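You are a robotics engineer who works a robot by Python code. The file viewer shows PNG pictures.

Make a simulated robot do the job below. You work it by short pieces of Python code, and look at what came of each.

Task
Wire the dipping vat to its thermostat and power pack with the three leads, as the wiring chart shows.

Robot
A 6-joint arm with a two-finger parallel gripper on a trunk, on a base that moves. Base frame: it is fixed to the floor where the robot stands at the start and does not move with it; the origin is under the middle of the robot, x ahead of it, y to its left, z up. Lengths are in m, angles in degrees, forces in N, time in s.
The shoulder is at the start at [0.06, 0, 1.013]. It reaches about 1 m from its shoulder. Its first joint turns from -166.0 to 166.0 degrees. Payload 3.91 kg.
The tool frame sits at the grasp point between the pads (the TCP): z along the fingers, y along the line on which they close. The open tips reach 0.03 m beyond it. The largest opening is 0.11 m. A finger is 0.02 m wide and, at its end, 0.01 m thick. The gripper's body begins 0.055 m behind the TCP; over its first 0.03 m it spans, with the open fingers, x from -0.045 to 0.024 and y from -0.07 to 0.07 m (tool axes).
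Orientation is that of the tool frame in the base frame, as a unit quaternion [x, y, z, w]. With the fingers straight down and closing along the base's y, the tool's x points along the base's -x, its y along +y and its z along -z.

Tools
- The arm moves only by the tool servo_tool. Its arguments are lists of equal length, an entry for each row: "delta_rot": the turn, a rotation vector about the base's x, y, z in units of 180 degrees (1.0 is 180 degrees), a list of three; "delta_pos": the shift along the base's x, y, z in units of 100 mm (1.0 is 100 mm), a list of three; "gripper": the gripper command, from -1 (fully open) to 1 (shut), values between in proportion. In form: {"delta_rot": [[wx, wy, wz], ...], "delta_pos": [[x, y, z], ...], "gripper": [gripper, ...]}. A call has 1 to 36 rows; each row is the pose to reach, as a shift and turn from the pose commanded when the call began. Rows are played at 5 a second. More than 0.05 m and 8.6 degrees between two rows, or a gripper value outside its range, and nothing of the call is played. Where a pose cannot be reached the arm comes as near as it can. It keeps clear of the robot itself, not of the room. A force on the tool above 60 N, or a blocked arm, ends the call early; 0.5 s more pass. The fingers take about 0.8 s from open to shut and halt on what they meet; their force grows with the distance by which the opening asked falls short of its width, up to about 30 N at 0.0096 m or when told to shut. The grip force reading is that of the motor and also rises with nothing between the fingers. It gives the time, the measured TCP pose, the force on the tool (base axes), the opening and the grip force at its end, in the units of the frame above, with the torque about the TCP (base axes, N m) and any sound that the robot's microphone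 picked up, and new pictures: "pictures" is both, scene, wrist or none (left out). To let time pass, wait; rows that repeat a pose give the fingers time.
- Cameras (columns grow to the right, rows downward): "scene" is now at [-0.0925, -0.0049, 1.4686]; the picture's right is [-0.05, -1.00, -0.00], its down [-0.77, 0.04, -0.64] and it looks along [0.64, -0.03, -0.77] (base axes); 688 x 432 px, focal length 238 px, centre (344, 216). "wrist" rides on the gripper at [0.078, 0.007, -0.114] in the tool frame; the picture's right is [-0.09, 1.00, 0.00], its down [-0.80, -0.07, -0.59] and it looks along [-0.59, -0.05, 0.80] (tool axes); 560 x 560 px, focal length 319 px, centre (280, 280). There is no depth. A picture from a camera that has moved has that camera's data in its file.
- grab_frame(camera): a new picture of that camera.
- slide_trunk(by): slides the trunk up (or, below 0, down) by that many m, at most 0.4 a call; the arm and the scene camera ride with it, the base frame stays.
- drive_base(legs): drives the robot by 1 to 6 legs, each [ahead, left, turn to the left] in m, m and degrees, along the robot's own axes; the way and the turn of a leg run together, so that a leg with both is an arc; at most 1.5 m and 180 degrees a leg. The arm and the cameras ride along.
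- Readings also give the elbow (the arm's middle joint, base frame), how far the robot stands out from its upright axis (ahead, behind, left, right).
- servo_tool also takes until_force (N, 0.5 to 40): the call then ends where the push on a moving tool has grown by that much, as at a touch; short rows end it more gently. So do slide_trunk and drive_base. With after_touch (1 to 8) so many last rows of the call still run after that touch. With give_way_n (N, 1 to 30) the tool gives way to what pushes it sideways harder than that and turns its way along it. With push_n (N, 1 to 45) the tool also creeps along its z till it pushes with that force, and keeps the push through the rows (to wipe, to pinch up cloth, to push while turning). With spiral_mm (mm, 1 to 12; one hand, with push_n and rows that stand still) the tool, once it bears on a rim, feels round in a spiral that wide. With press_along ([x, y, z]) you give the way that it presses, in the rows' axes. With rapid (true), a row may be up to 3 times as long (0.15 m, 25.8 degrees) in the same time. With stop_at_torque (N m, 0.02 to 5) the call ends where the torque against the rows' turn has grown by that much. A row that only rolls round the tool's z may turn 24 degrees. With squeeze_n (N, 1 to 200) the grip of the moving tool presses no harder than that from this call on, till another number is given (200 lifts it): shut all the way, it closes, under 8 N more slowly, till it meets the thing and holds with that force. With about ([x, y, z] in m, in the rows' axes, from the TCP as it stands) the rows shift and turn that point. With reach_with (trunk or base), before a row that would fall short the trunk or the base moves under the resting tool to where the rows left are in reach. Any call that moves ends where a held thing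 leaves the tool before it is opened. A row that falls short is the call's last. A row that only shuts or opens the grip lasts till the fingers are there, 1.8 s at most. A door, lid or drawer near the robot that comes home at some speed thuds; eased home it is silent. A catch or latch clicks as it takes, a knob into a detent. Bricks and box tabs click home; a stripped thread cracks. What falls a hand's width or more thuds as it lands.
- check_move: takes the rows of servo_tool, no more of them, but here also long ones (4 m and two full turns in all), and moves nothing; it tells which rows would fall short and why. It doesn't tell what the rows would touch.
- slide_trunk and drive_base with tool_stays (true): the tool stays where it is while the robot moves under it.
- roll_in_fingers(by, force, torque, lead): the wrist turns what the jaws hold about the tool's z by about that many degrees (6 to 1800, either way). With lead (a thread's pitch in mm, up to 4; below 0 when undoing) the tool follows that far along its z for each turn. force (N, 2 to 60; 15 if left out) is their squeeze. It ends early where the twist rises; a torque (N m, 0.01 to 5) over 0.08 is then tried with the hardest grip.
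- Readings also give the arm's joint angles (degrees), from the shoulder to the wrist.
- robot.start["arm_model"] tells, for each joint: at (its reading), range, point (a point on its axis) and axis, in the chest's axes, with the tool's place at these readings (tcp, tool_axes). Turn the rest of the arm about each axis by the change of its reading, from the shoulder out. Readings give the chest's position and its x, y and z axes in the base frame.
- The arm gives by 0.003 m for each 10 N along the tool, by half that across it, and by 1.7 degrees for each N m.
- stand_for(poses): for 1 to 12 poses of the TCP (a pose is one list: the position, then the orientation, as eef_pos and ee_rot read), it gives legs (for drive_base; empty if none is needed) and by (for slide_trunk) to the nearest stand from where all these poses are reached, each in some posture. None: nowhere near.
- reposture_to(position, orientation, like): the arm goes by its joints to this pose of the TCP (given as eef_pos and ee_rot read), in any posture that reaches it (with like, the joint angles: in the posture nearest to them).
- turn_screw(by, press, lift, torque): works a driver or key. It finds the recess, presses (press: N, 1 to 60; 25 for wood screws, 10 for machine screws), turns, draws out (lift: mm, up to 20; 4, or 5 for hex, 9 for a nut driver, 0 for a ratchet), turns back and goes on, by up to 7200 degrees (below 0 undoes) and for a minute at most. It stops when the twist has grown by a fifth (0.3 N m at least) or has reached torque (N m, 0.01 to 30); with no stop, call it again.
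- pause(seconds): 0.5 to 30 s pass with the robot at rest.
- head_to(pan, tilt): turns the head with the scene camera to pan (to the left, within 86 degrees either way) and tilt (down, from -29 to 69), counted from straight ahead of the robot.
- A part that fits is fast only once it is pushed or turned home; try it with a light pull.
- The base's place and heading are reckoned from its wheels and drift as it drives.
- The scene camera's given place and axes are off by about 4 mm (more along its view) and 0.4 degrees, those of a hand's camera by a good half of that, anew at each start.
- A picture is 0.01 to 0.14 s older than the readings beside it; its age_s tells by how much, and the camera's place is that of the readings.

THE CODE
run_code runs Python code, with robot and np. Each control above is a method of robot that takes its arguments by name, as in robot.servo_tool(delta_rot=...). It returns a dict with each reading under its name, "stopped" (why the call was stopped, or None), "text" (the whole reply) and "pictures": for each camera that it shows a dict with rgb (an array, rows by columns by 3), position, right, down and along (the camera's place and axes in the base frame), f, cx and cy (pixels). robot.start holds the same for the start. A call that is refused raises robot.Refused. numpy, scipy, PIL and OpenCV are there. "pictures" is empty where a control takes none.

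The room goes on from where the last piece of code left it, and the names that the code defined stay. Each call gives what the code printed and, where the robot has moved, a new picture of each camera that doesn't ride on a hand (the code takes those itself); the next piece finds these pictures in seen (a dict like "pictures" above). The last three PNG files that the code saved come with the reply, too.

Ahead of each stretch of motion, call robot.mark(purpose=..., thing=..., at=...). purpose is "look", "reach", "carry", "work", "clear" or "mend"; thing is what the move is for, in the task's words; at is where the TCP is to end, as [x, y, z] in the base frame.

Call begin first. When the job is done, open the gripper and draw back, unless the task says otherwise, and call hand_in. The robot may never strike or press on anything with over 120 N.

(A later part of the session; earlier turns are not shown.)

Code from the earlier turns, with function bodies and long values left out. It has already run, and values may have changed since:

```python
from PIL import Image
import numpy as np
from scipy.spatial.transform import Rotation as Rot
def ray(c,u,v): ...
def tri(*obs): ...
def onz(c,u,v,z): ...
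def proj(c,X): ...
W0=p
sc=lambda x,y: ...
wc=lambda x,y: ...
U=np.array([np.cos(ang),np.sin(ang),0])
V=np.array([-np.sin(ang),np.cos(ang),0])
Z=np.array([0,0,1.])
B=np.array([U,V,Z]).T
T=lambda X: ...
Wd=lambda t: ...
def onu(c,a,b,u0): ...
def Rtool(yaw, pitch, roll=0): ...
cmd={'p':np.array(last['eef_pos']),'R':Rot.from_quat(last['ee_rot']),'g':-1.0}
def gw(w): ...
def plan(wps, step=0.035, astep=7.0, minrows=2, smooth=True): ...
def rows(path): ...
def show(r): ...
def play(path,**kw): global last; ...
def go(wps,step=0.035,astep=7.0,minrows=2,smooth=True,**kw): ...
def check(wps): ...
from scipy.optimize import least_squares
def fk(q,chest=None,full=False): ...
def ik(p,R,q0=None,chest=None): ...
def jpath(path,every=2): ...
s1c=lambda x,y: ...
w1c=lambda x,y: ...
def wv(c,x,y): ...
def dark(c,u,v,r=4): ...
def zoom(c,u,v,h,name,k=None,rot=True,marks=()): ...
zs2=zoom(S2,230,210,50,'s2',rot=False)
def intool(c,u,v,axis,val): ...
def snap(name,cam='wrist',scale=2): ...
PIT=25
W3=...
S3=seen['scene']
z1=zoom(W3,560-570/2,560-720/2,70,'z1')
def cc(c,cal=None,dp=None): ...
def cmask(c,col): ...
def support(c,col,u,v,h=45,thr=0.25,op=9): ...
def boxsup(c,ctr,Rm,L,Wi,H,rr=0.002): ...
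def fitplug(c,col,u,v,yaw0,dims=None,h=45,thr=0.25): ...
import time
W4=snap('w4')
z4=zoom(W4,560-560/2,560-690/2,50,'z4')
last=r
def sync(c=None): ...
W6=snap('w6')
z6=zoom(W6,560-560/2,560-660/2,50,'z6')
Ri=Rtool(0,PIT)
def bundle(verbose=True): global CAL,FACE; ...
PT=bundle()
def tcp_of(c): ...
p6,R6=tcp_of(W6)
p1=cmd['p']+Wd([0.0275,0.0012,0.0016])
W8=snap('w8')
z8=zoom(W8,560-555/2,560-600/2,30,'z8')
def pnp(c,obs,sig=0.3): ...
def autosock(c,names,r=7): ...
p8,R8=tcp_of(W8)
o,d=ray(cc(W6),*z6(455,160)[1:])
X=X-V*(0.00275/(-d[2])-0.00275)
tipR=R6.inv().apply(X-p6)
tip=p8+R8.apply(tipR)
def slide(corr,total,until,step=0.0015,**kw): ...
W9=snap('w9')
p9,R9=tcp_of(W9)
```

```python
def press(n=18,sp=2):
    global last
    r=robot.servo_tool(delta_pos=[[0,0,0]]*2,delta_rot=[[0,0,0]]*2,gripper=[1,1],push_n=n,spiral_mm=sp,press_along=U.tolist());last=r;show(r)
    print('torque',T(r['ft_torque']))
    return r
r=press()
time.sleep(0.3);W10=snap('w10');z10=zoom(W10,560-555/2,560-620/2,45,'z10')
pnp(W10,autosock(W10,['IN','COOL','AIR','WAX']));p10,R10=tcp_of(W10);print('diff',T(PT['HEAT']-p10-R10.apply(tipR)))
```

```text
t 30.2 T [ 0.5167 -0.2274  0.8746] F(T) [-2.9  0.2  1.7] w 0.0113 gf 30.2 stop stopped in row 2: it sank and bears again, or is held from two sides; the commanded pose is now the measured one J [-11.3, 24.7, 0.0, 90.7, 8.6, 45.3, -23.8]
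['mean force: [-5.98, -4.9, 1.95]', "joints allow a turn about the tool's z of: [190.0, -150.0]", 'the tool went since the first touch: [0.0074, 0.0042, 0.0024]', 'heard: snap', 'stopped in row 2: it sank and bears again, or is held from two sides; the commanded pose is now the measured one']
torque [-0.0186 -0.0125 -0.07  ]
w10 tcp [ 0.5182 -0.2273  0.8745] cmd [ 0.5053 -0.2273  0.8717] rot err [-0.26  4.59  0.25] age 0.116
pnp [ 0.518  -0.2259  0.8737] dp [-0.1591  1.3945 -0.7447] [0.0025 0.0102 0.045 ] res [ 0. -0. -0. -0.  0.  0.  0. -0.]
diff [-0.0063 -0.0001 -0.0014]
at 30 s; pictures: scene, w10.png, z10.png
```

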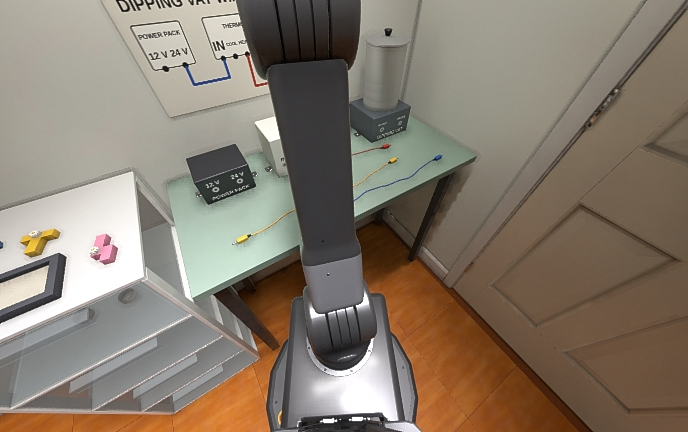

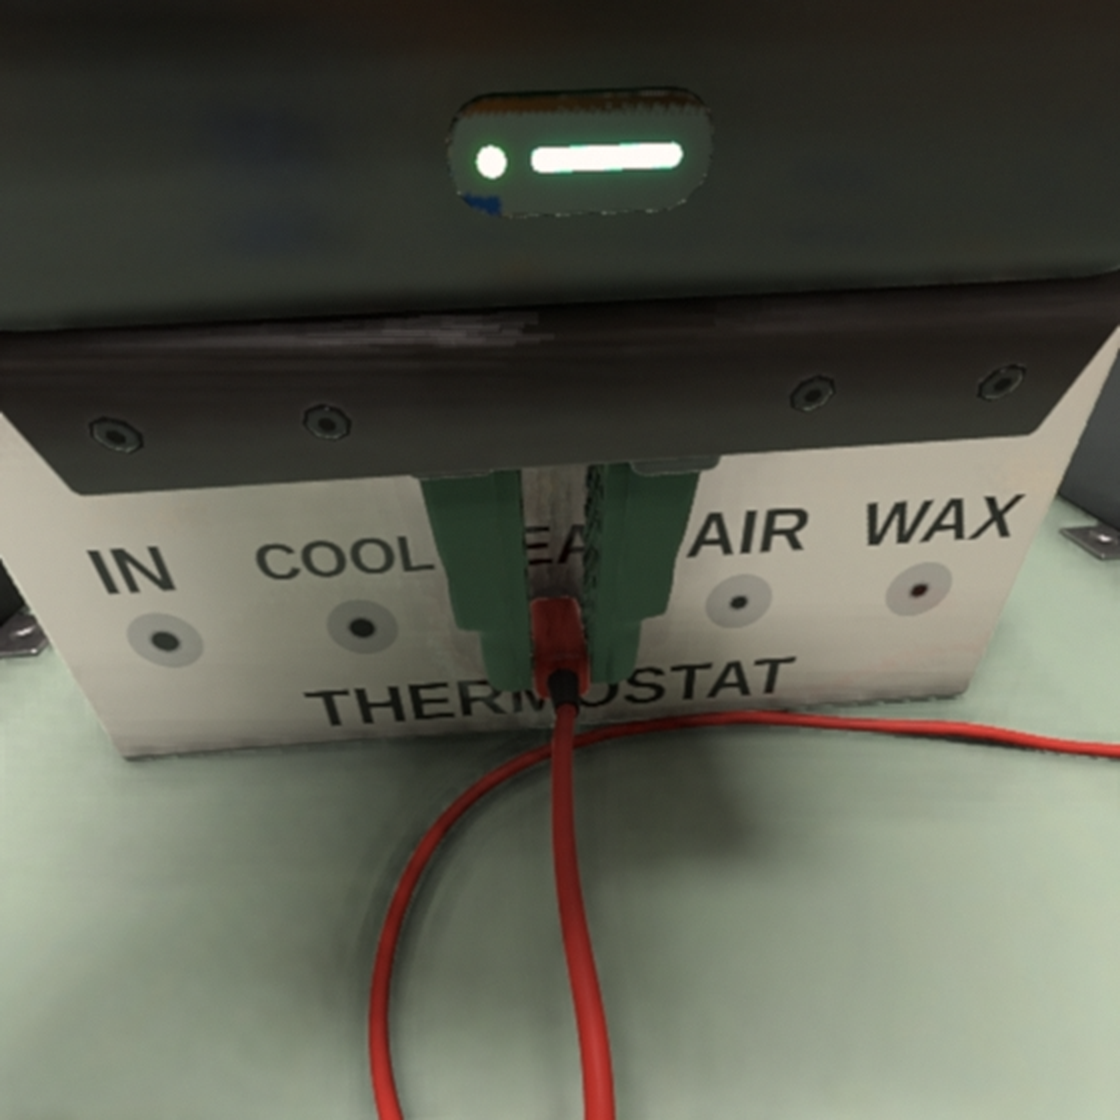

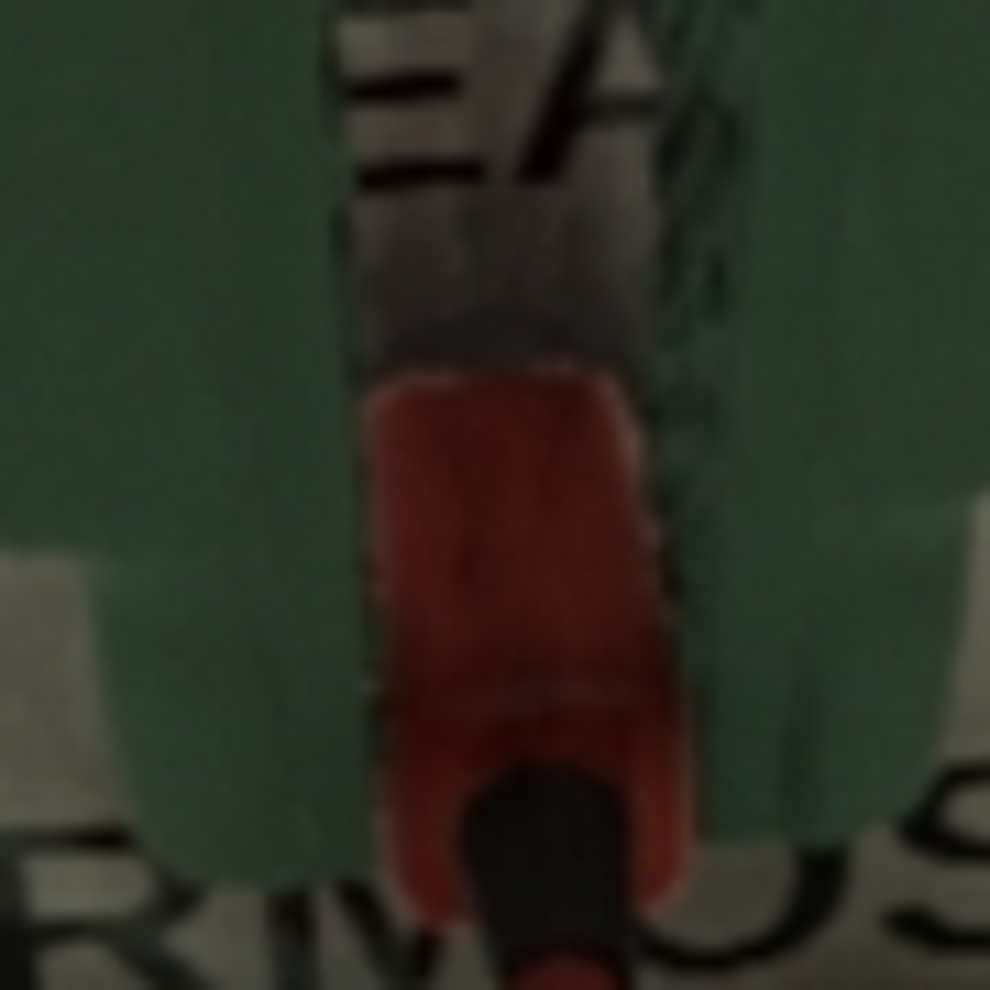

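```python
def tug(until=4.0,total=0.003,step=0.0003):
    global last
    n=int(round(total/step))
    r=robot.servo_tool(delta_pos=[(-U*step*(i+1)*10).tolist() for i in range(n)],delta_rot=[[0,0,0]]*n,gripper=[1]*n,until_force=until);last=r;show(r)
    return r
robot.mark(purpose='work',thing='red lead, light pull on the plug in HEAT',at=(p10-U*0.001).tolist())
r=tug(4.5)
time.sleep(0.2);W11=snap('w11');z11=zoom(W11,560-555/2,560-620/2,45,'z11')
pnp(W11,autosock(W11,['IN','COOL','AIR','WAX']));p11,R11=tcp_of(W11);print('diff',T(PT['HEAT']-p11-R11.apply(tipR)))
```

```text
t 33.0 T [ 0.5164 -0.2274  0.8743] F(T) [ 0.8 -0.9  2.8] w 0.0113 gf 30.0 stop stopped in row 10: the force on the tool changed by as much as was asked; the commanded pose now lies on the row's line, as far along as the tool got J [-11.2, 24.5, 0.0, 91.2, 8.9, 44.5, -24.0]
["joints allow a turn about the tool's z of: [190.0, -150.0]", "stopped in row 10: the force on the tool changed by as much as was asked; the commanded pose now lies on the row's line, as far along as the tool got"]
w11 tcp [ 0.5165 -0.2265  0.8738] cmd [ 0.5053 -0.2273  0.8717] rot err [-0.48  3.81  0.25] age 0.121
pnp [ 0.5176 -0.2258  0.8733] dp [ 1.0516  0.7262 -0.455 ] [ 0.094  -0.01   -0.0423] res [ 0.   0.  -0.1  0.   0.1 -0.  -0.  -0. ]
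diff [-0.0063 -0.0001 -0.0014]
at 33 s; pictures: scene, w11.png, z11.png
```

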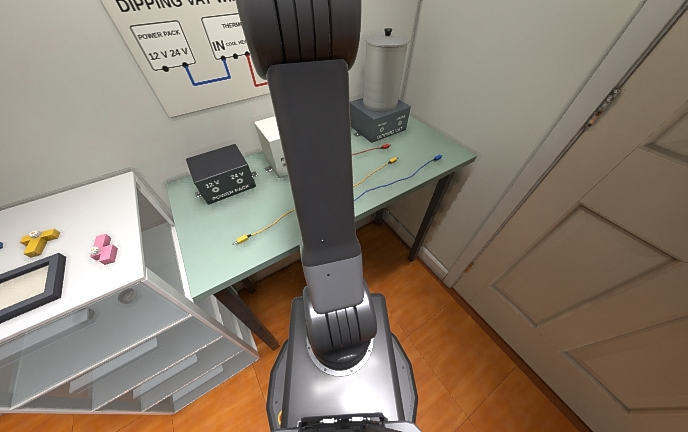

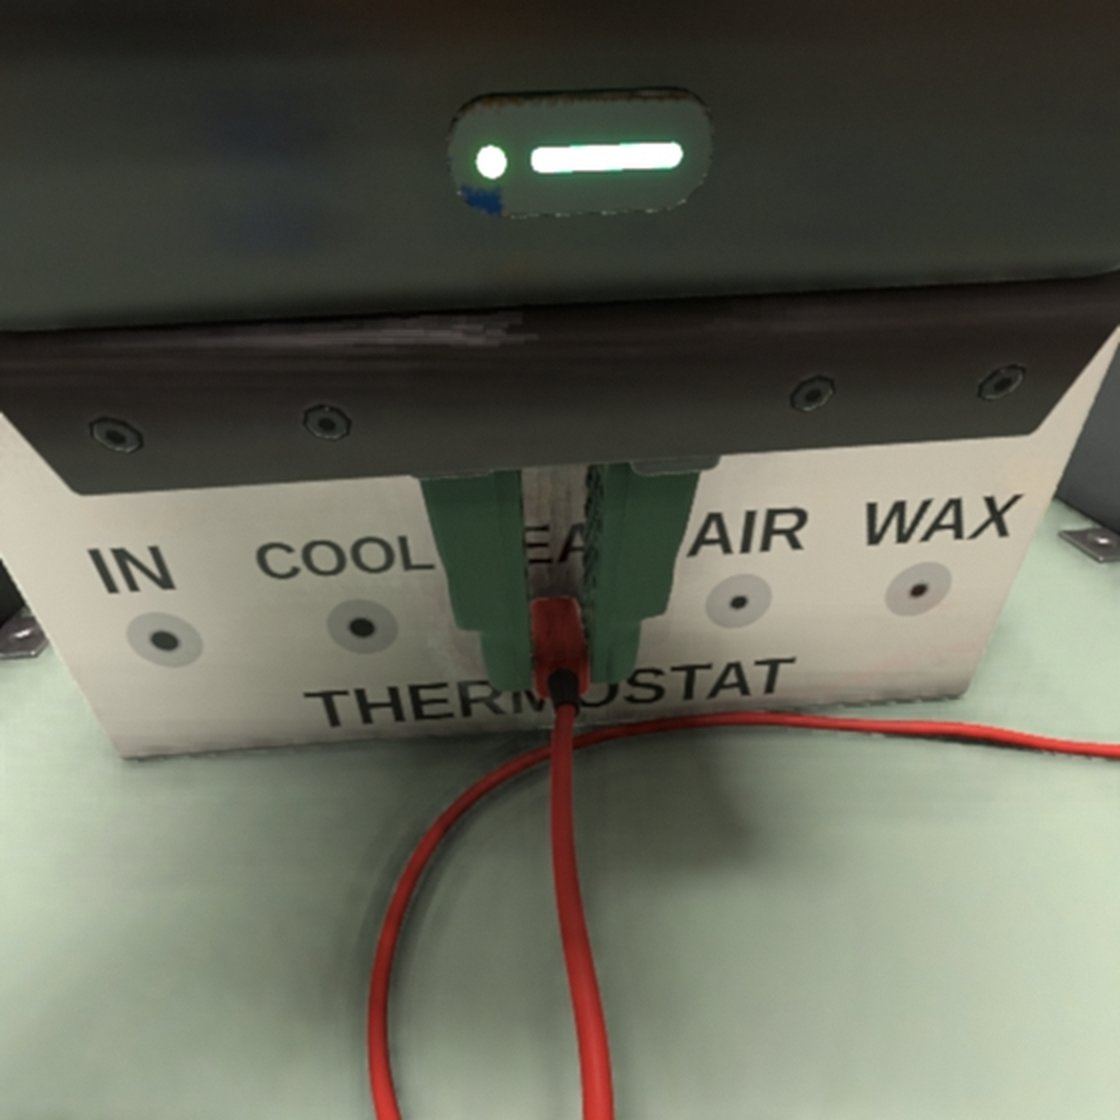

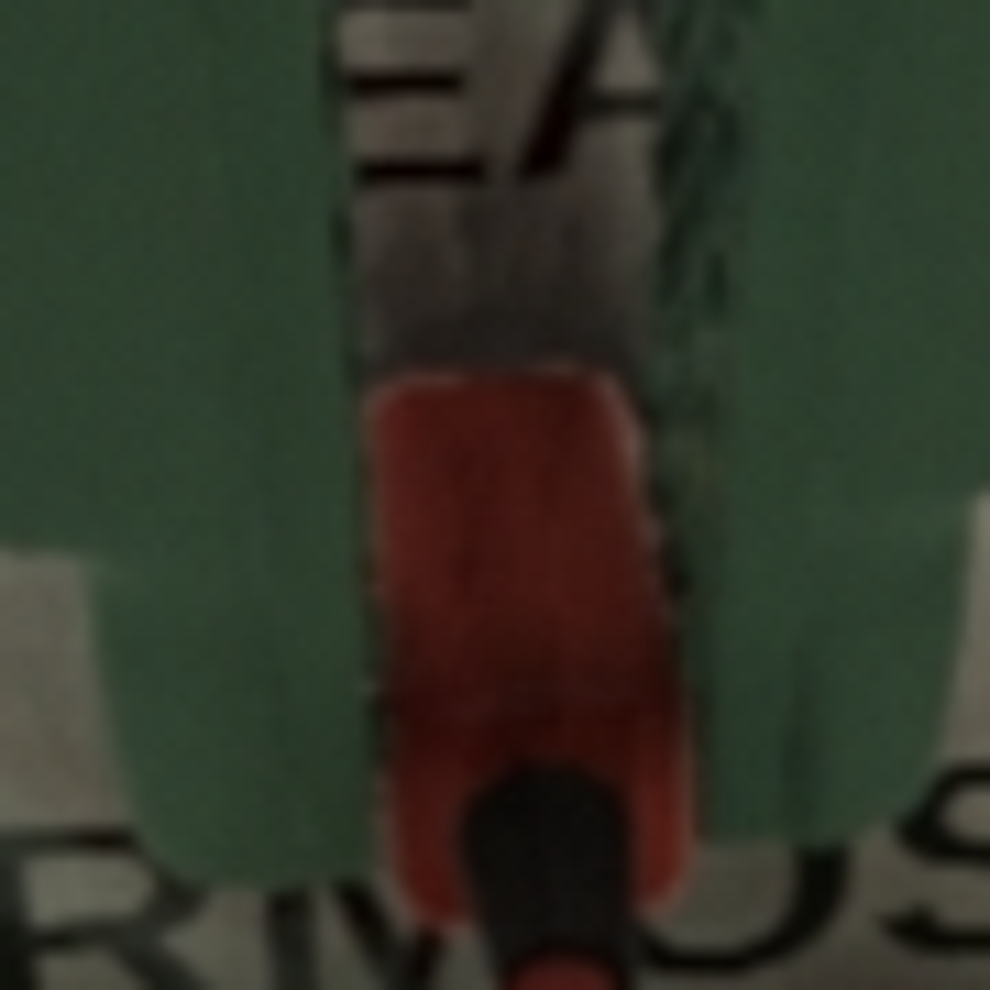

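```python
S4=seen['scene']
z3=zoom(S4,395,145,50,'z3',rot=False)
z3o=zoom(S3,395,145,50,'z3o',rot=False)
```

```text
at 33 s; pictures: z3.png, z3o.png
```

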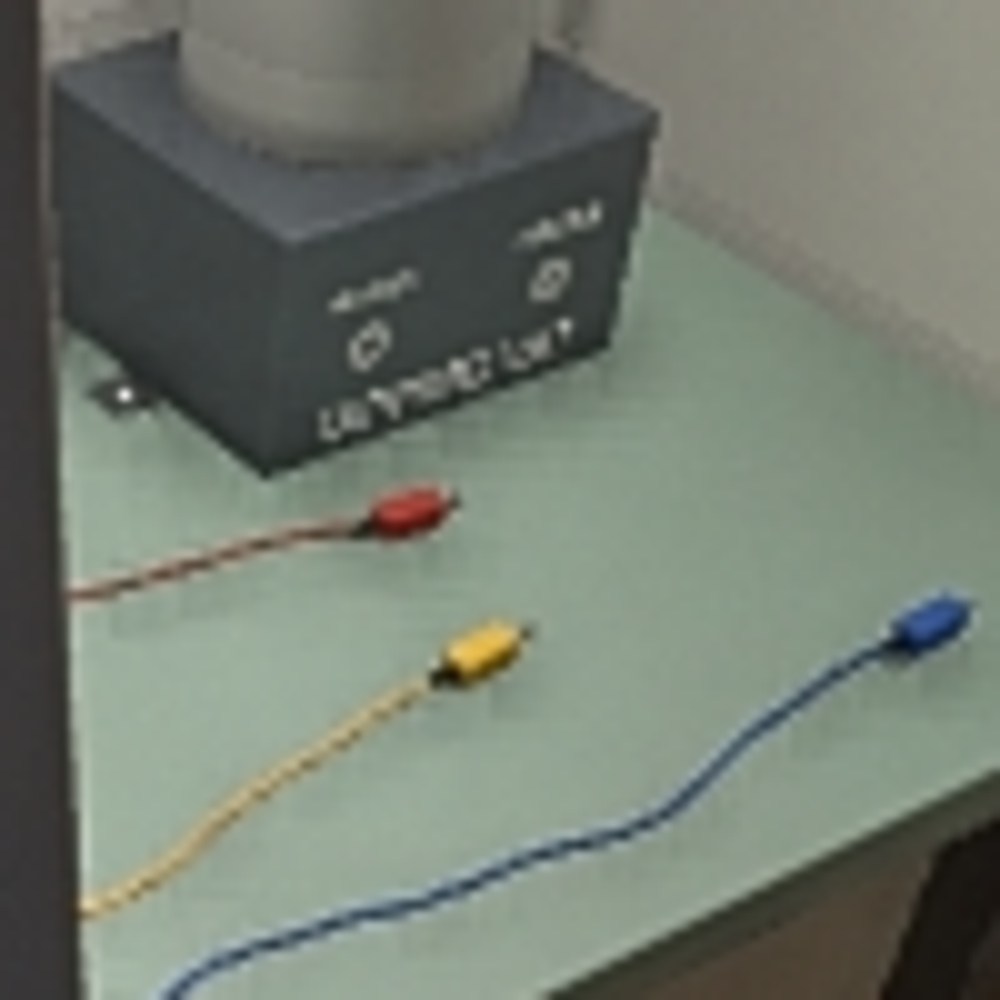

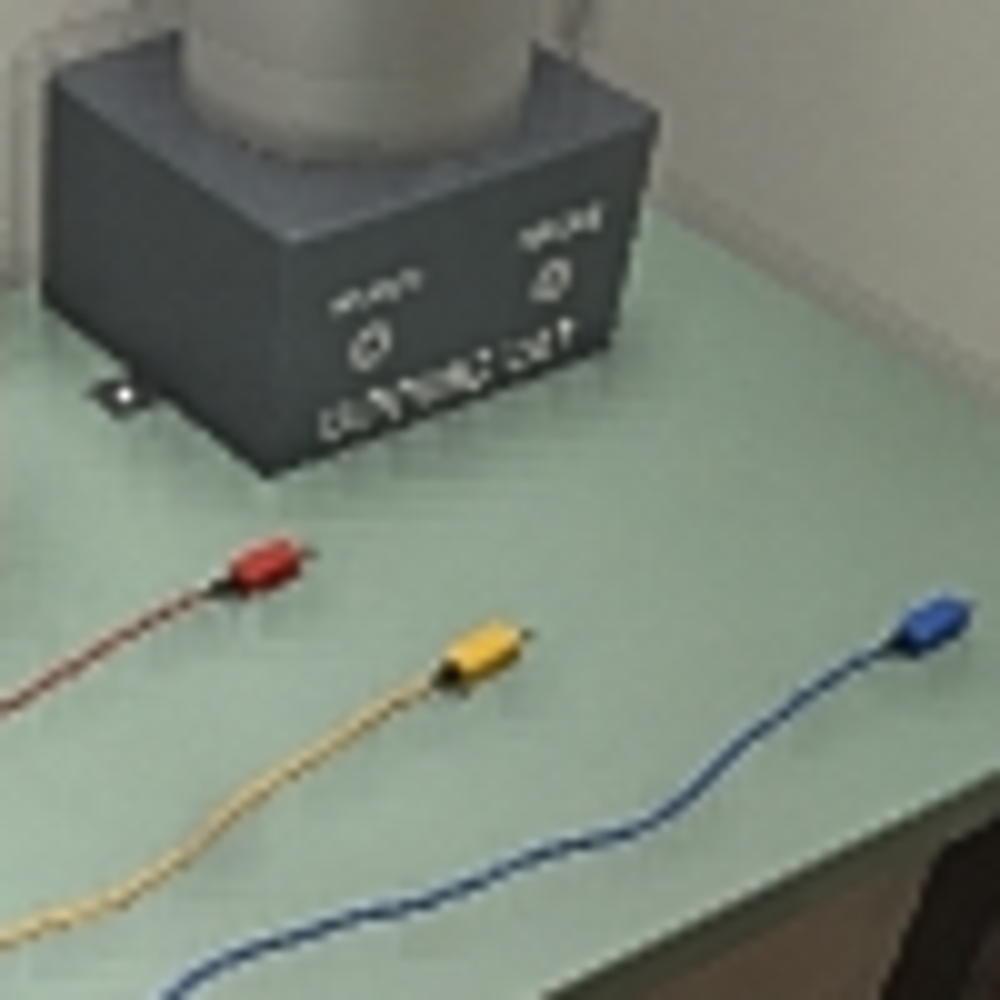

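```python
z3b=lambda x,y:(S3,335+x/10,95+y/10)
SO=[(zs2(357,296),PT['V12']),(zs2(598,208),PT['V24']),(zs2(284,447),PT['pfl']),(z3b(33,503),PT['WAX']),(z3b(98,578),PT['tfr']),(zs2(378,558),Wd([0.478,0.1118,0.809])),(zs2(625,790),Wd([0.361,0.0775,0.809])),(s1c(716,401),PT['IN']),(s1c(688,472),PT['tfl']),(s1c(732,297),PT['led'])]
SO+=[(z3o(931,626),onz(cc(W0),483/2,600/2,0.809)),(z3o(483,651),onz(cc(W0),641/2,584/2,0.809)),(z3o(266,564),onz(cc(W0),709/2,619/2,0.809))]
def scc(c,x=None):
    x=SCAL if x is None else x
    Rr=Rot.from_rotvec(x[3:]);return dict(c,position=c['position']+x[:3],right=Rr.apply(c['right']),down=Rr.apply(c['down']),along=Rr.apply(c['along']))
s_=least_squares(lambda x:np.concatenate([x[:3]/0.005,x[3:]/np.radians(.4)]+[(proj(scc(o[0],x),X)-o[1:])/0.4 for o,X in SO]),np.zeros(6),x_scale=.001,loss='soft_l1');SCAL=s_.x
print(SCAL[:3]*1000,np.degrees(SCAL[3:]),(s_.fun[6:]*.4).round(1))
def sz(o,z): return T(onz(scc(o[0]),o[1],o[2],z))
def su(o,u): return T(onu(scc(o[0]),o[1],o[2],u))
for n,a in [('red c',(410,512)),('red tip',(460,500)),('red strain',(350,530)),('yel c',(483,651)),('yel tip',(534,630)),('yel s',(432,681)),('blue c',(931,626)),('blue s',(880,650))]: print(n,sz(z3(*a),0.809))
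print('red old',sz(z3o(266,564),0.809))
for n,a in [('vfl',(268,478)),('vfr',(610,347))]: print(n,sz(z3(*a),0.803))
for n,a in [('vtl',(287,243)),('vtr',(658,115)),('heater',(369,345)),('probe',(549,279))]: print(n,su(z3(*a),0.543))
for a in [(185,90),(300,158),(400,166),(480,145),(527,90)]: print('pot',sz(z3(*a),0.892))
print('lid',[su((S4,387,42),u) for u in (0.6,0.62)])
```

```text
[1.7903 1.8947 3.9897] [0.1018 0.0081 0.238 ] [-0.3  0.2 -0.3  0.2  0.1 -0.2 -0.3  0.  -0.3  0.2  0.5 -0.5  0.3 -0.2
  0.2  0.1 -0.8  0.5 -0.3 -0.2  0.2 -0.1  0.3 -0.1  0.2  0.2]
red c [ 0.4881 -0.5022  0.809 ]
red tip [ 0.4841 -0.5229  0.809 ]
red strain [ 0.491  -0.4761  0.809 ]
yel c [ 0.4082 -0.4705  0.809 ]
yel tip [ 0.4078 -0.4936  0.809 ]
yel s [ 0.4047 -0.4447  0.809 ]
blue c [ 0.334  -0.6138  0.809 ]
blue s [ 0.3338 -0.5884  0.809 ]
red old [ 0.491  -0.4369  0.809 ]
vfl [ 0.5417 -0.4768  0.803 ]
vfr [ 0.5422 -0.6512  0.803 ]
vtl [ 0.543  -0.4758  0.8974]
vtr [ 0.543  -0.651   0.8982]
heater [ 0.543  -0.5206  0.8442]
probe [ 0.543  -0.6095  0.8445]
pot [ 0.6669 -0.5199  0.892 ]
pot [ 0.5988 -0.5245  0.892 ]
pot [ 0.5738 -0.5522  0.892 ]
pot [ 0.5703 -0.588   0.892 ]
pot [ 0.5951 -0.6324  0.892 ]
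lid [array([ 0.6   , -0.5459,  1.1036]), array([ 0.62  , -0.5632,  1.0972])]
at 33 s; pictures: none, as the robot has not moved
```

```python
cmd.update(p=p11.copy(),R=R10)
def release_to(wps,purpose,thing,at,w=0.028):
    p=cmd['p'].copy();R=cmd['R'];up=p+Wd([-0.018,0,0.035])
    robot.mark(purpose='clear',thing=thing[0],at=up.tolist())
    first=[(p,R,gw(w))]
    pathA=first+plan([(up,R,gw(w))]+wps,step=0.032)
    pathA=[(a,b,gw(w)) if i<4 else (a,b,g) for i,(a,b,g) in enumerate(pathA)]
    c=robot.check_move(**rows(pathA))['text'];print(c,len(pathA));jpath(pathA,4)
    if not c.startswith('every'): return
    play(first)
    robot.mark(purpose=purpose,thing=thing[1],at=list(at))
    play(pathA[1:])
# for a hand pointing right (yaw<0), a positive roll leans the wrist toward the robot
Rg=Rtool(-95,PIT,6);print('wrist dir',T(Rg.apply([0,0,-1])))
release_to([(Wd([0.465,-0.30,0.935]),Rtool(-25,PIT),gw(0.03)),(Wd([0.47,-0.44,0.925]),Rtool(-85,PIT,5),gw(0.03)),(Wd([0.482,-0.482,0.885]),Rg,gw(0.03))],'reach',('red lead, plug in HEAT','red lead, right plug'),Wd([0.486,-0.491,0.836]))
time.sleep(0.3);W12=snap('w12')
```

```text
wrist dir [-0.0575  0.4293  0.9013]
every row is in reach 19
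1 [ 0.518 -0.226  0.873] [-12.  25.   0.  91.   8.  45. -23.] 0.0
5 [ 0.483 -0.261  0.921] [ -7.  18.   0.  92.   5.  48. -13.] 0.0
9 [ 0.466 -0.33   0.933] [-2. 19.  0. 91. -5. 44. 14.] 0.0
13 [ 0.468 -0.391  0.929] [  1.  25.   0.  86. -16.  46.  43.] 0.0
17 [ 0.475 -0.456  0.909] [  4.  34.   0.  78. -22.  52.  68.] 0.0
19 [ 0.482 -0.482  0.885] [  5.  38.   0.  75. -24.  52.  74.] 0.0
t 33.5 T [ 0.5158 -0.2272  0.8725] F(T) [-0.2  0.2 -0.1] w 0.0278 gf 0.0 stop None J [-11.2, 24.6, 0.0, 91.0, 9.0, 45.0, -23.9]
['mean force: [0.81, -0.11, 1.11]', "joints allow a turn about the tool's z of: [190.0, -150.0]"]
t 37.6 T [ 0.4797 -0.4848  0.8847] F(T) [-0.1 -0.3  0.2] w 0.0297 gf 0.0 stop None J [5.7, 38.2, 0.0, 74.8, -24.6, 51.4, 74.1]
["joints allow a turn about the tool's z of: [90.0, -240.0]"]
w12 tcp [ 0.4793 -0.4858  0.8855] cmd [ 0.482 -0.482  0.885] rot err [-0.32  0.18 -0.22] age 0.115
at 38 s; pictures: scene, w12.png
```

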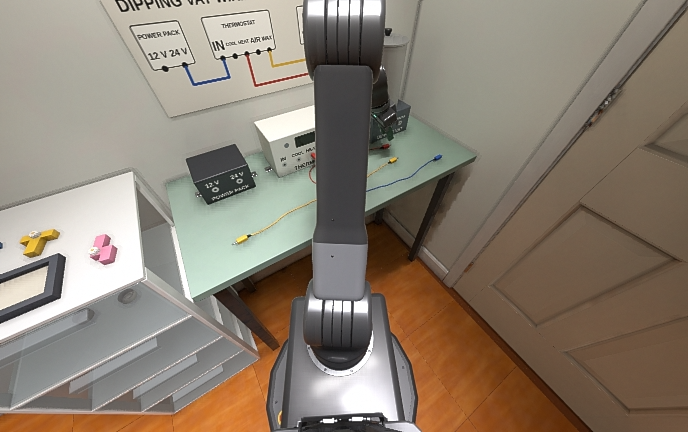

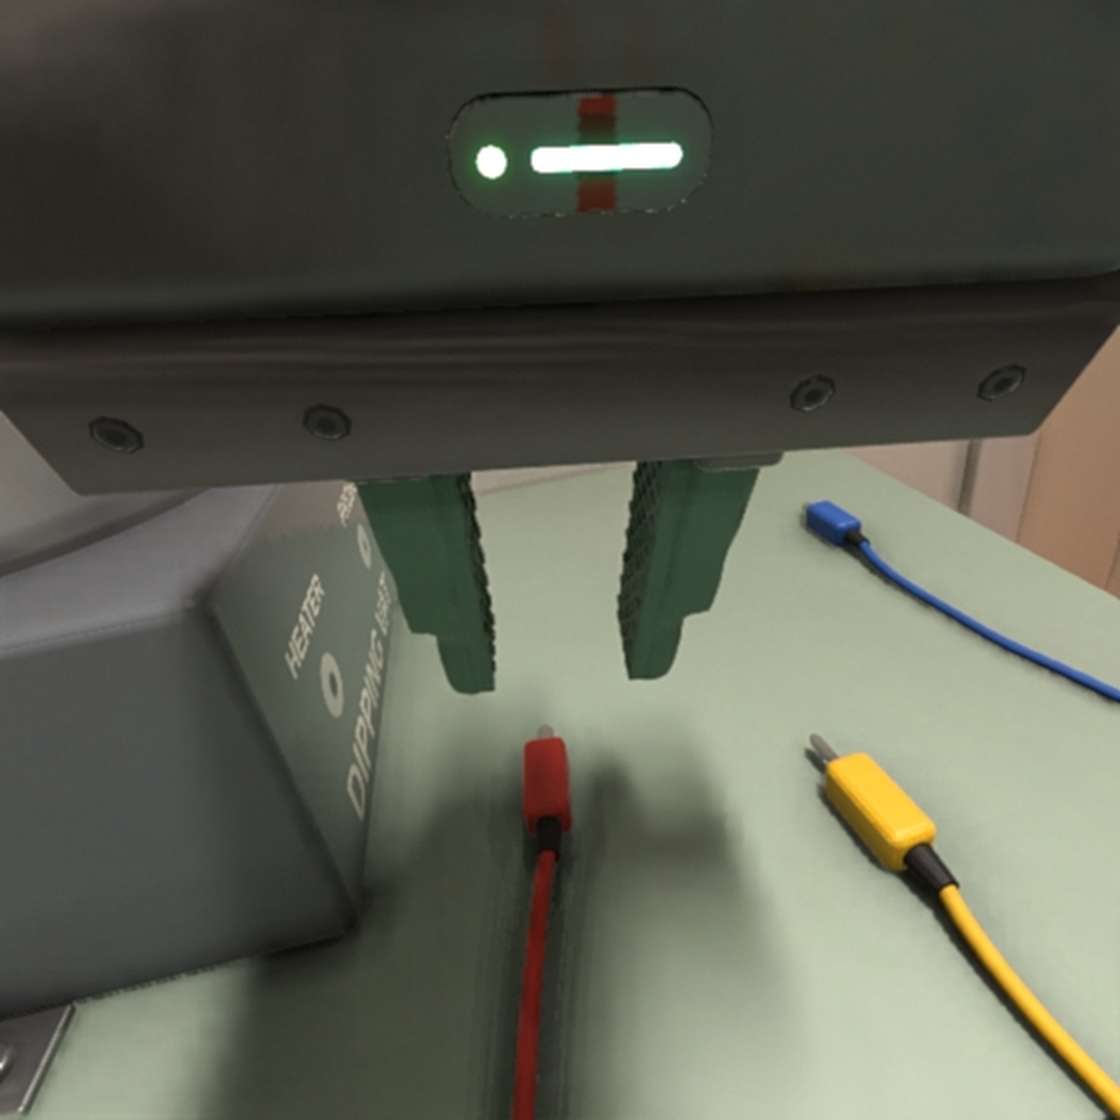

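```python
sync(W12)
DIM=(0.0255,0.012,0.012)
x=fitplug(W12,'red',*wv(W12,547,780)[1:],-98,dims=DIM)
xy=fitplug(W12,'yellow',*wv(W12,880,810)[1:],-90,dims=(0.026,0.012,0.012))
C=cc(W12)
print('vfl',T(onz(C,*wv(W12,357,928)[1:],0.803)))
for n,a in [('heater',(332,685)),('probe',(364,545)),('vtl',(200,603)),('vfl',(357,928))]: print(n,T(onu(C,*wv(W12,*a)[1:],0.543)))
print('strain',T(onz(C,*wv(W12,548,852)[1:],0.808)),'tip',T(onz(C,*wv(W12,545,726)[1:],0.809)))
def clearance(p,R,boxes):
    g=np.array([[a,b,c_] for a in np.linspace(-0.024,0.024,9) for b in (-0.058,0.058) for c_ in (-0.055,-0.07,-0.085,-0.1)]+[[a,b,-0.055] for a in(-0.045,) for b in(-0.058,0,0.058)])
    P=(p+R.apply(g))@B;out=[]
    for lo,hi in boxes:
        d=np.maximum(np.array(lo)-P,P-np.array(hi));dd=np.where((d<0).all(1),d.max(1),np.linalg.norm(np.clip(d,0,None),axis=1));out.append(dd.min())
    return np.array(out)
BOX=[((0.543,-0.02,0.8),(0.68,0.127,0.888)),((0.543,-0.353,0.8),(0.68,-0.097,0.936)),((0.543,-0.653,0.8),(0.72,-0.476,0.899))]
def grasp_pose(x,roll=0,yaw=None,ahead=0.0115,clear=0.001,w=0.026):
    yaw=x[2] if yaw is None else yaw
    R=Rtool(yaw,PIT,roll);d=np.array([np.cos(np.radians(yaw)),np.sin(np.radians(yaw)),0])
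    R0_=Rtool(yaw,PIT,0);off=R0_.inv().apply(Wd(d*ahead)-Z*0.0255)
    p=Wd([x[0],x[1],0.809])-R.apply(off)
    p[2]=0.8333+clear+abs(np.sin(np.radians(roll)))*(w/2+0.007)
    return p,R
for roll in (4,5,6,7):
    p,R=grasp_pose(x,roll,-96);print(roll,T(p),clearance(p,R,BOX))
```

```text
red [  0.4907  -0.5035 -98.028 ] rms 0.23
yellow [  0.4103  -0.4711 -83.82  ] rms 0.98
vfl [ 0.5443 -0.4783  0.803 ]
heater [ 0.543  -0.5209  0.8471]
probe [ 0.543  -0.6096  0.8474]
vtl [ 0.543  -0.4771  0.9012]
vfl [ 0.543  -0.4757  0.8066]
strain [ 0.4938 -0.4826  0.808 ] tip [ 0.4877 -0.5274  0.809 ]
4 [ 0.4901 -0.4919  0.8357] [ 0.4149  0.0807 -0.0029]
5 [ 0.4897 -0.4919  0.836 ] [ 0.4148  0.0805 -0.0015]
6 [ 0.4893 -0.4918  0.8364] [ 0.4147  0.0803 -0.    ]
7 [ 0.4888 -0.4918  0.8367] [0.4146 0.0801 0.0014]
at 38 s; pictures: none, as the robot has not moved
```

```python
p,Rg=grasp_pose(x,5,-97,w=0.032,clear=0.0008);p=p-U*0.005;print(T(p),clearance(p,Rg,BOX))
robot.mark(purpose='reach',thing='red lead, right plug',at=p.tolist())
path=plan([(p+Wd([-0.001,0.002,0.022]),Rg,gw(0.033)),(p,Rg,gw(0.033))],step=0.006,smooth=False)
r=play(path,until_force=4)
if not r['stopped']:
    play([(p,Rg,1.0)])
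time.sleep(0.2);W13=snap('w13');z13=zoom(W13,560-560/2,560-660/2,50,'z13')
```

```text
[ 0.4849 -0.4918  0.8361] [0.4158 0.0815 0.0023]
t 40.3 T [ 0.4852 -0.4897  0.8348] F(T) [-1.1 -0.3  0.1] w 0.0326 gf 0.0 stop None J [5.7, 42.9, 0.0, 76.0, -27.0, 47.5, 79.2]
["joints allow a turn about the tool's z of: [90.0, -250.0]"]
t 41.1 T [ 0.4847 -0.4891  0.8353] F(T) [-0.   0.8  0.3] w 0.0119 gf 30.2 stop None J [5.6, 42.9, 0.0, 76.0, -27.0, 47.6, 79.2]
['mean force: [0.23, -0.15, -0.01]', "joints allow a turn about the tool's z of: [90.0, -250.0]"]
w13 tcp [ 0.4858 -0.4892  0.8344] cmd [ 0.4849 -0.4918  0.8361] rot err [-0.   -0.14 -0.14] age 0.123
at 41 s; pictures: scene, w13.png, z13.png
```

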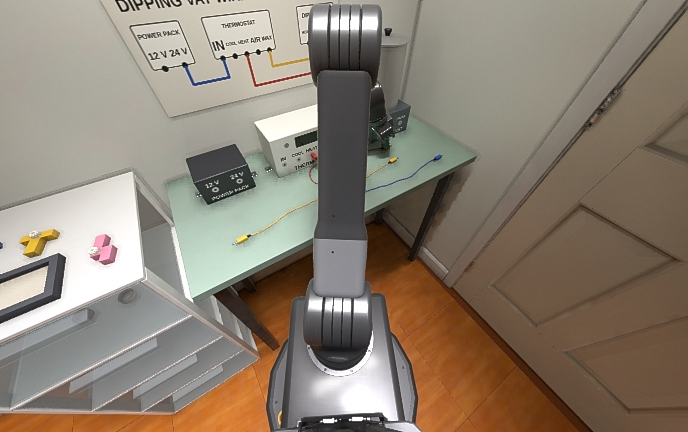

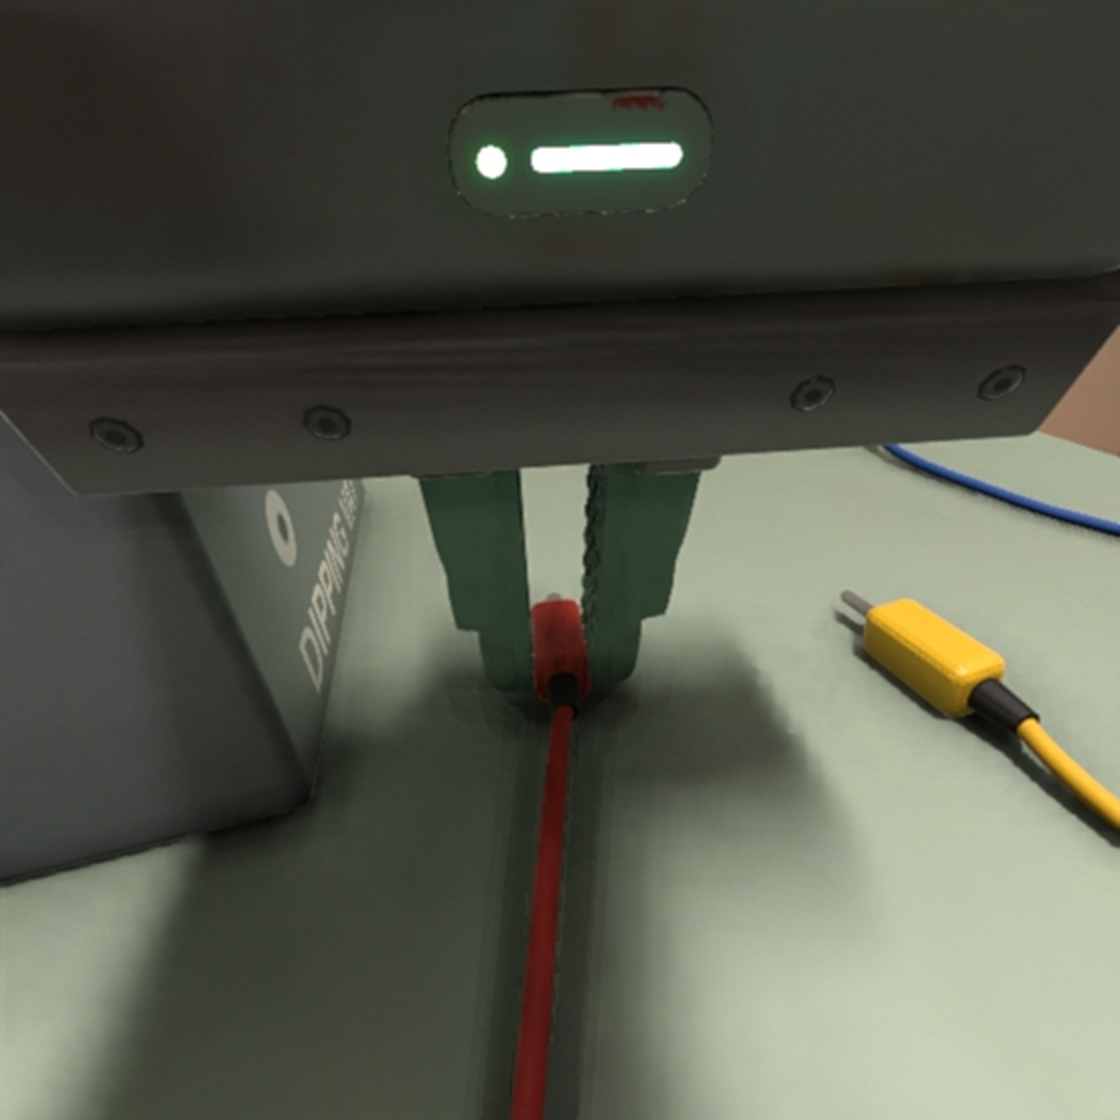

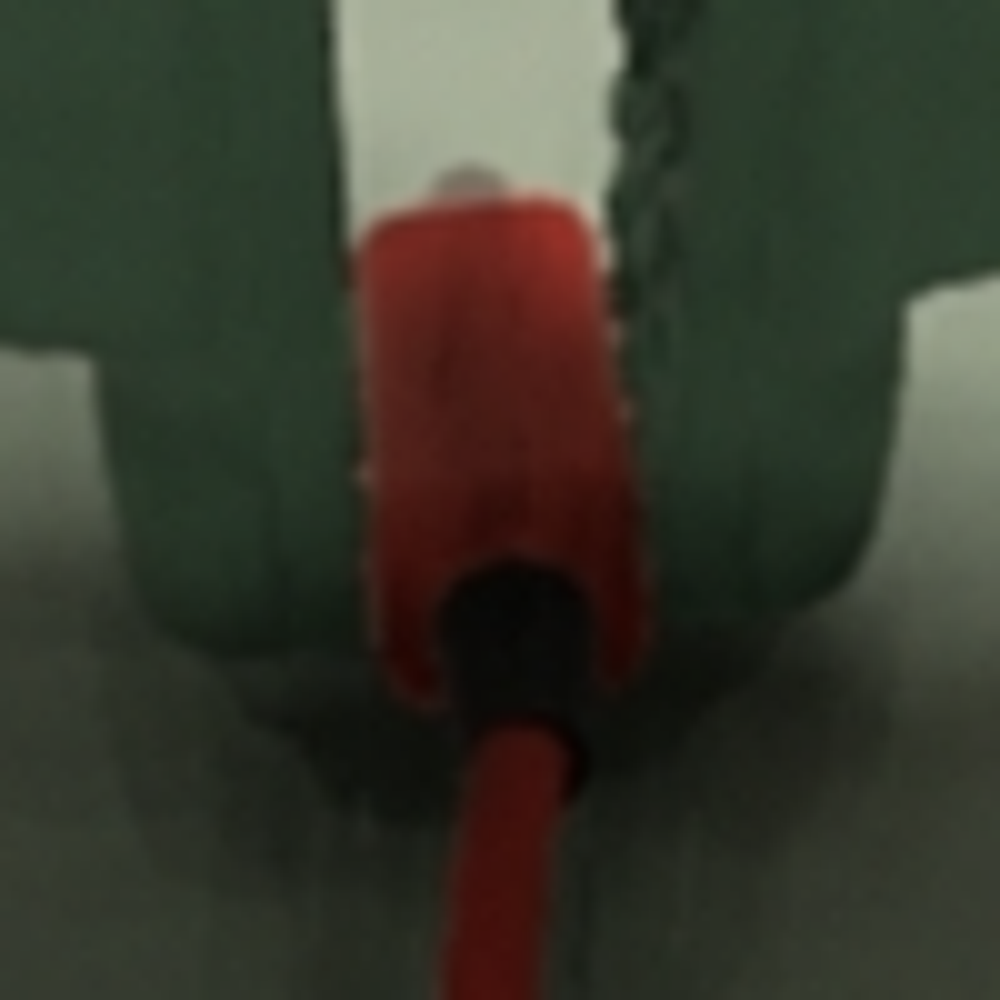

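```python
E1=R9.inv().apply(PT['HEAT']-p9);print('E1',E1,T(Ri.apply(E1)))
PT['HEATER']=Wd([0.543,-0.5209,0.845]);PT['PROBE']=Wd([0.543,-0.6096,0.845])
pre=Wd([0.484,-0.5209,0.845+0.0272])
path=plan([(cmd['p']+Wd([-0.006,0,0.03]),Rg,1),(Wd([0.468,-0.505,0.882]),Rtool(-55,PIT,2),1),(Wd([0.47,-0.519,0.876]),Rtool(-8,PIT),1),(pre,Ri,1)],step=0.022,astep=7.5)
c=robot.check_move(**rows(path))['text'];print(c,len(path),np.min([clearance(a,b,BOX) for a,b,_ in path],0))
if c.startswith('every'):
    robot.mark(purpose='carry',thing='red lead, plug to vat HEATER',at=pre.tolist())
    play(path);time.sleep(0.3);W14=snap('w14');z14=zoom(W14,560-560/2,560-620/2,50,'z14')
```

```text
E1 [-0.0214  0.0002  0.039 ] [ 0.0358  0.0002 -0.0263]
every row is in reach 17 [0.41   0.0792 0.0039]
t 44.9 T [ 0.4845 -0.5177  0.8694] F(T) [-0.3 -0.3 -0.2] w 0.0118 gf 29.9 stop None J [19.4, 43.6, 0.0, 59.3, 21.1, 61.9, -56.4]
["joints allow a turn about the tool's z of: [230.0, -110.0]"]
w14 tcp [ 0.4875 -0.5171  0.871 ] cmd [ 0.484  -0.5209  0.8722] rot err [ 0.04  0.17 -0.06] age 0.124
at 45 s; pictures: scene, w14.png, z14.png
```

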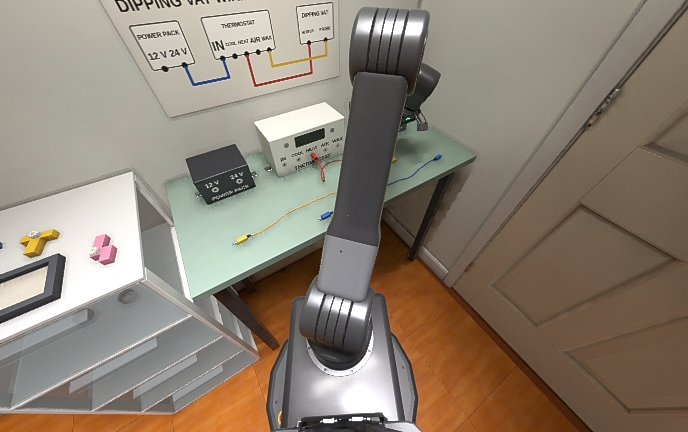

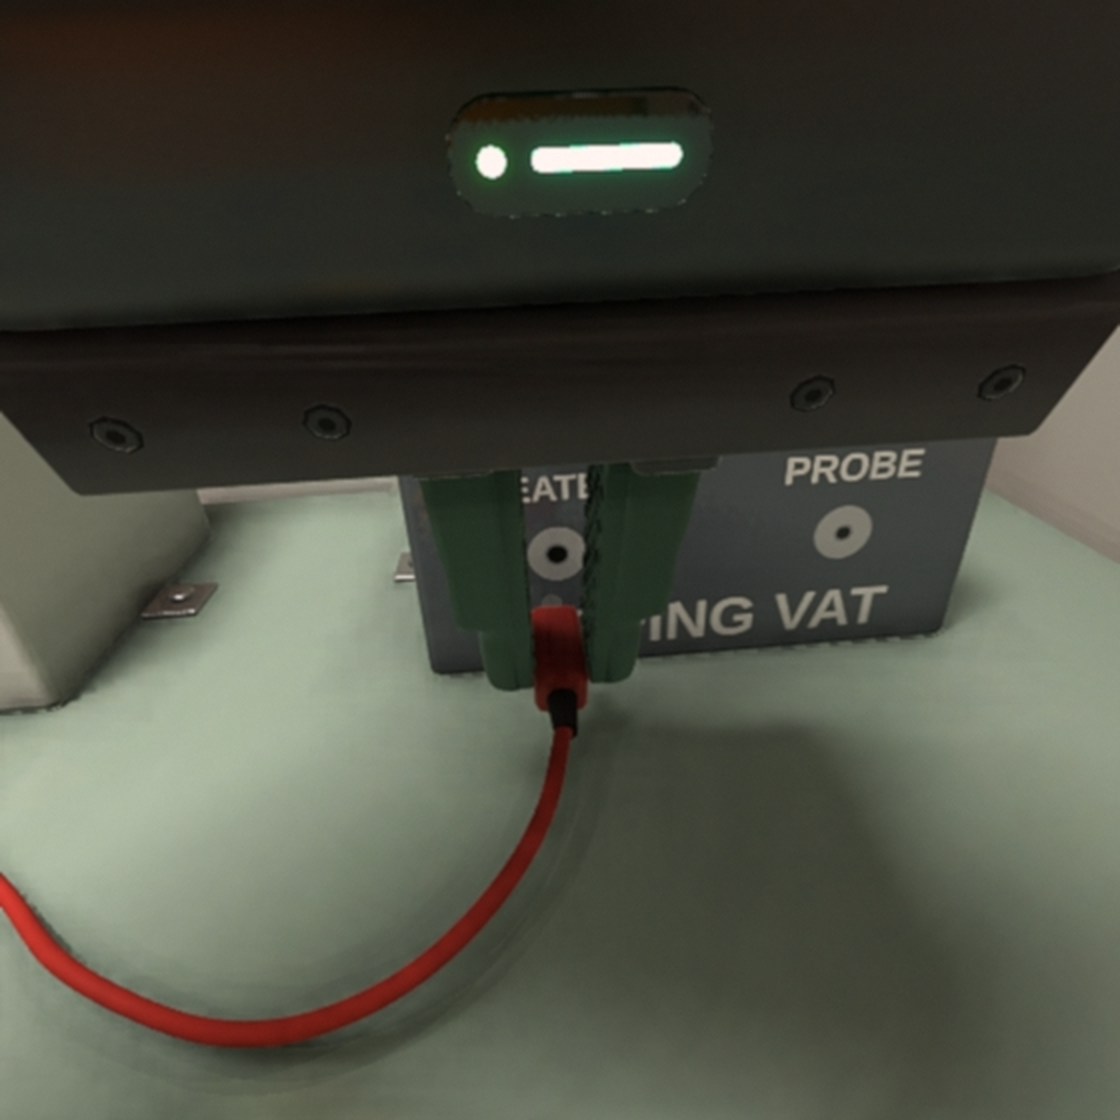

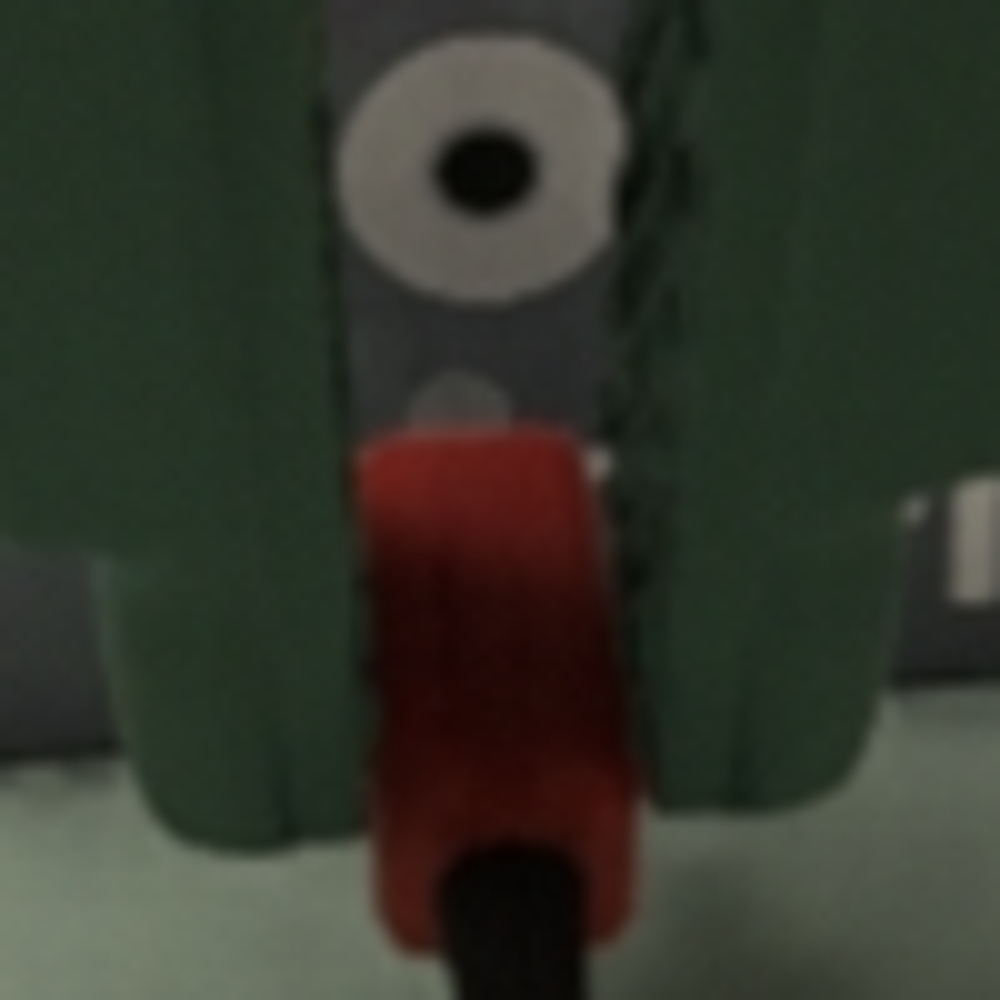

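```python
time.sleep(1.0);W15=snap('w15')
def strip(cs,name,h=40,cy=660,k=8,gain=True):
    ims=[]
    for c in cs:
        u0,v0=280,int(560-cy/2);a=c['rgb'][v0-h:v0+h,u0-20:u0+20].astype(float)
        a=(255*(a/255)**0.55).astype(np.uint8)
        ims.append(np.array(Image.fromarray(a).rotate(180).resize((40*k,2*h*k),Image.BICUBIC)))
    Image.fromarray(np.hstack(ims)).save(name+'.png')
    return lambda x,y:(280+20-(x%(40*k))/k,int(560-cy/2)+h-y/k)
st=strip([W8,W13,W14,W15],'st',h=45,k=10)
```

```text
w15 tcp [ 0.4875 -0.5171  0.871 ] cmd [ 0.484  -0.5209  0.8722] rot err [ 0.04  0.17 -0.06] age 0.124
at 45 s; pictures: w15.png, st.png
```

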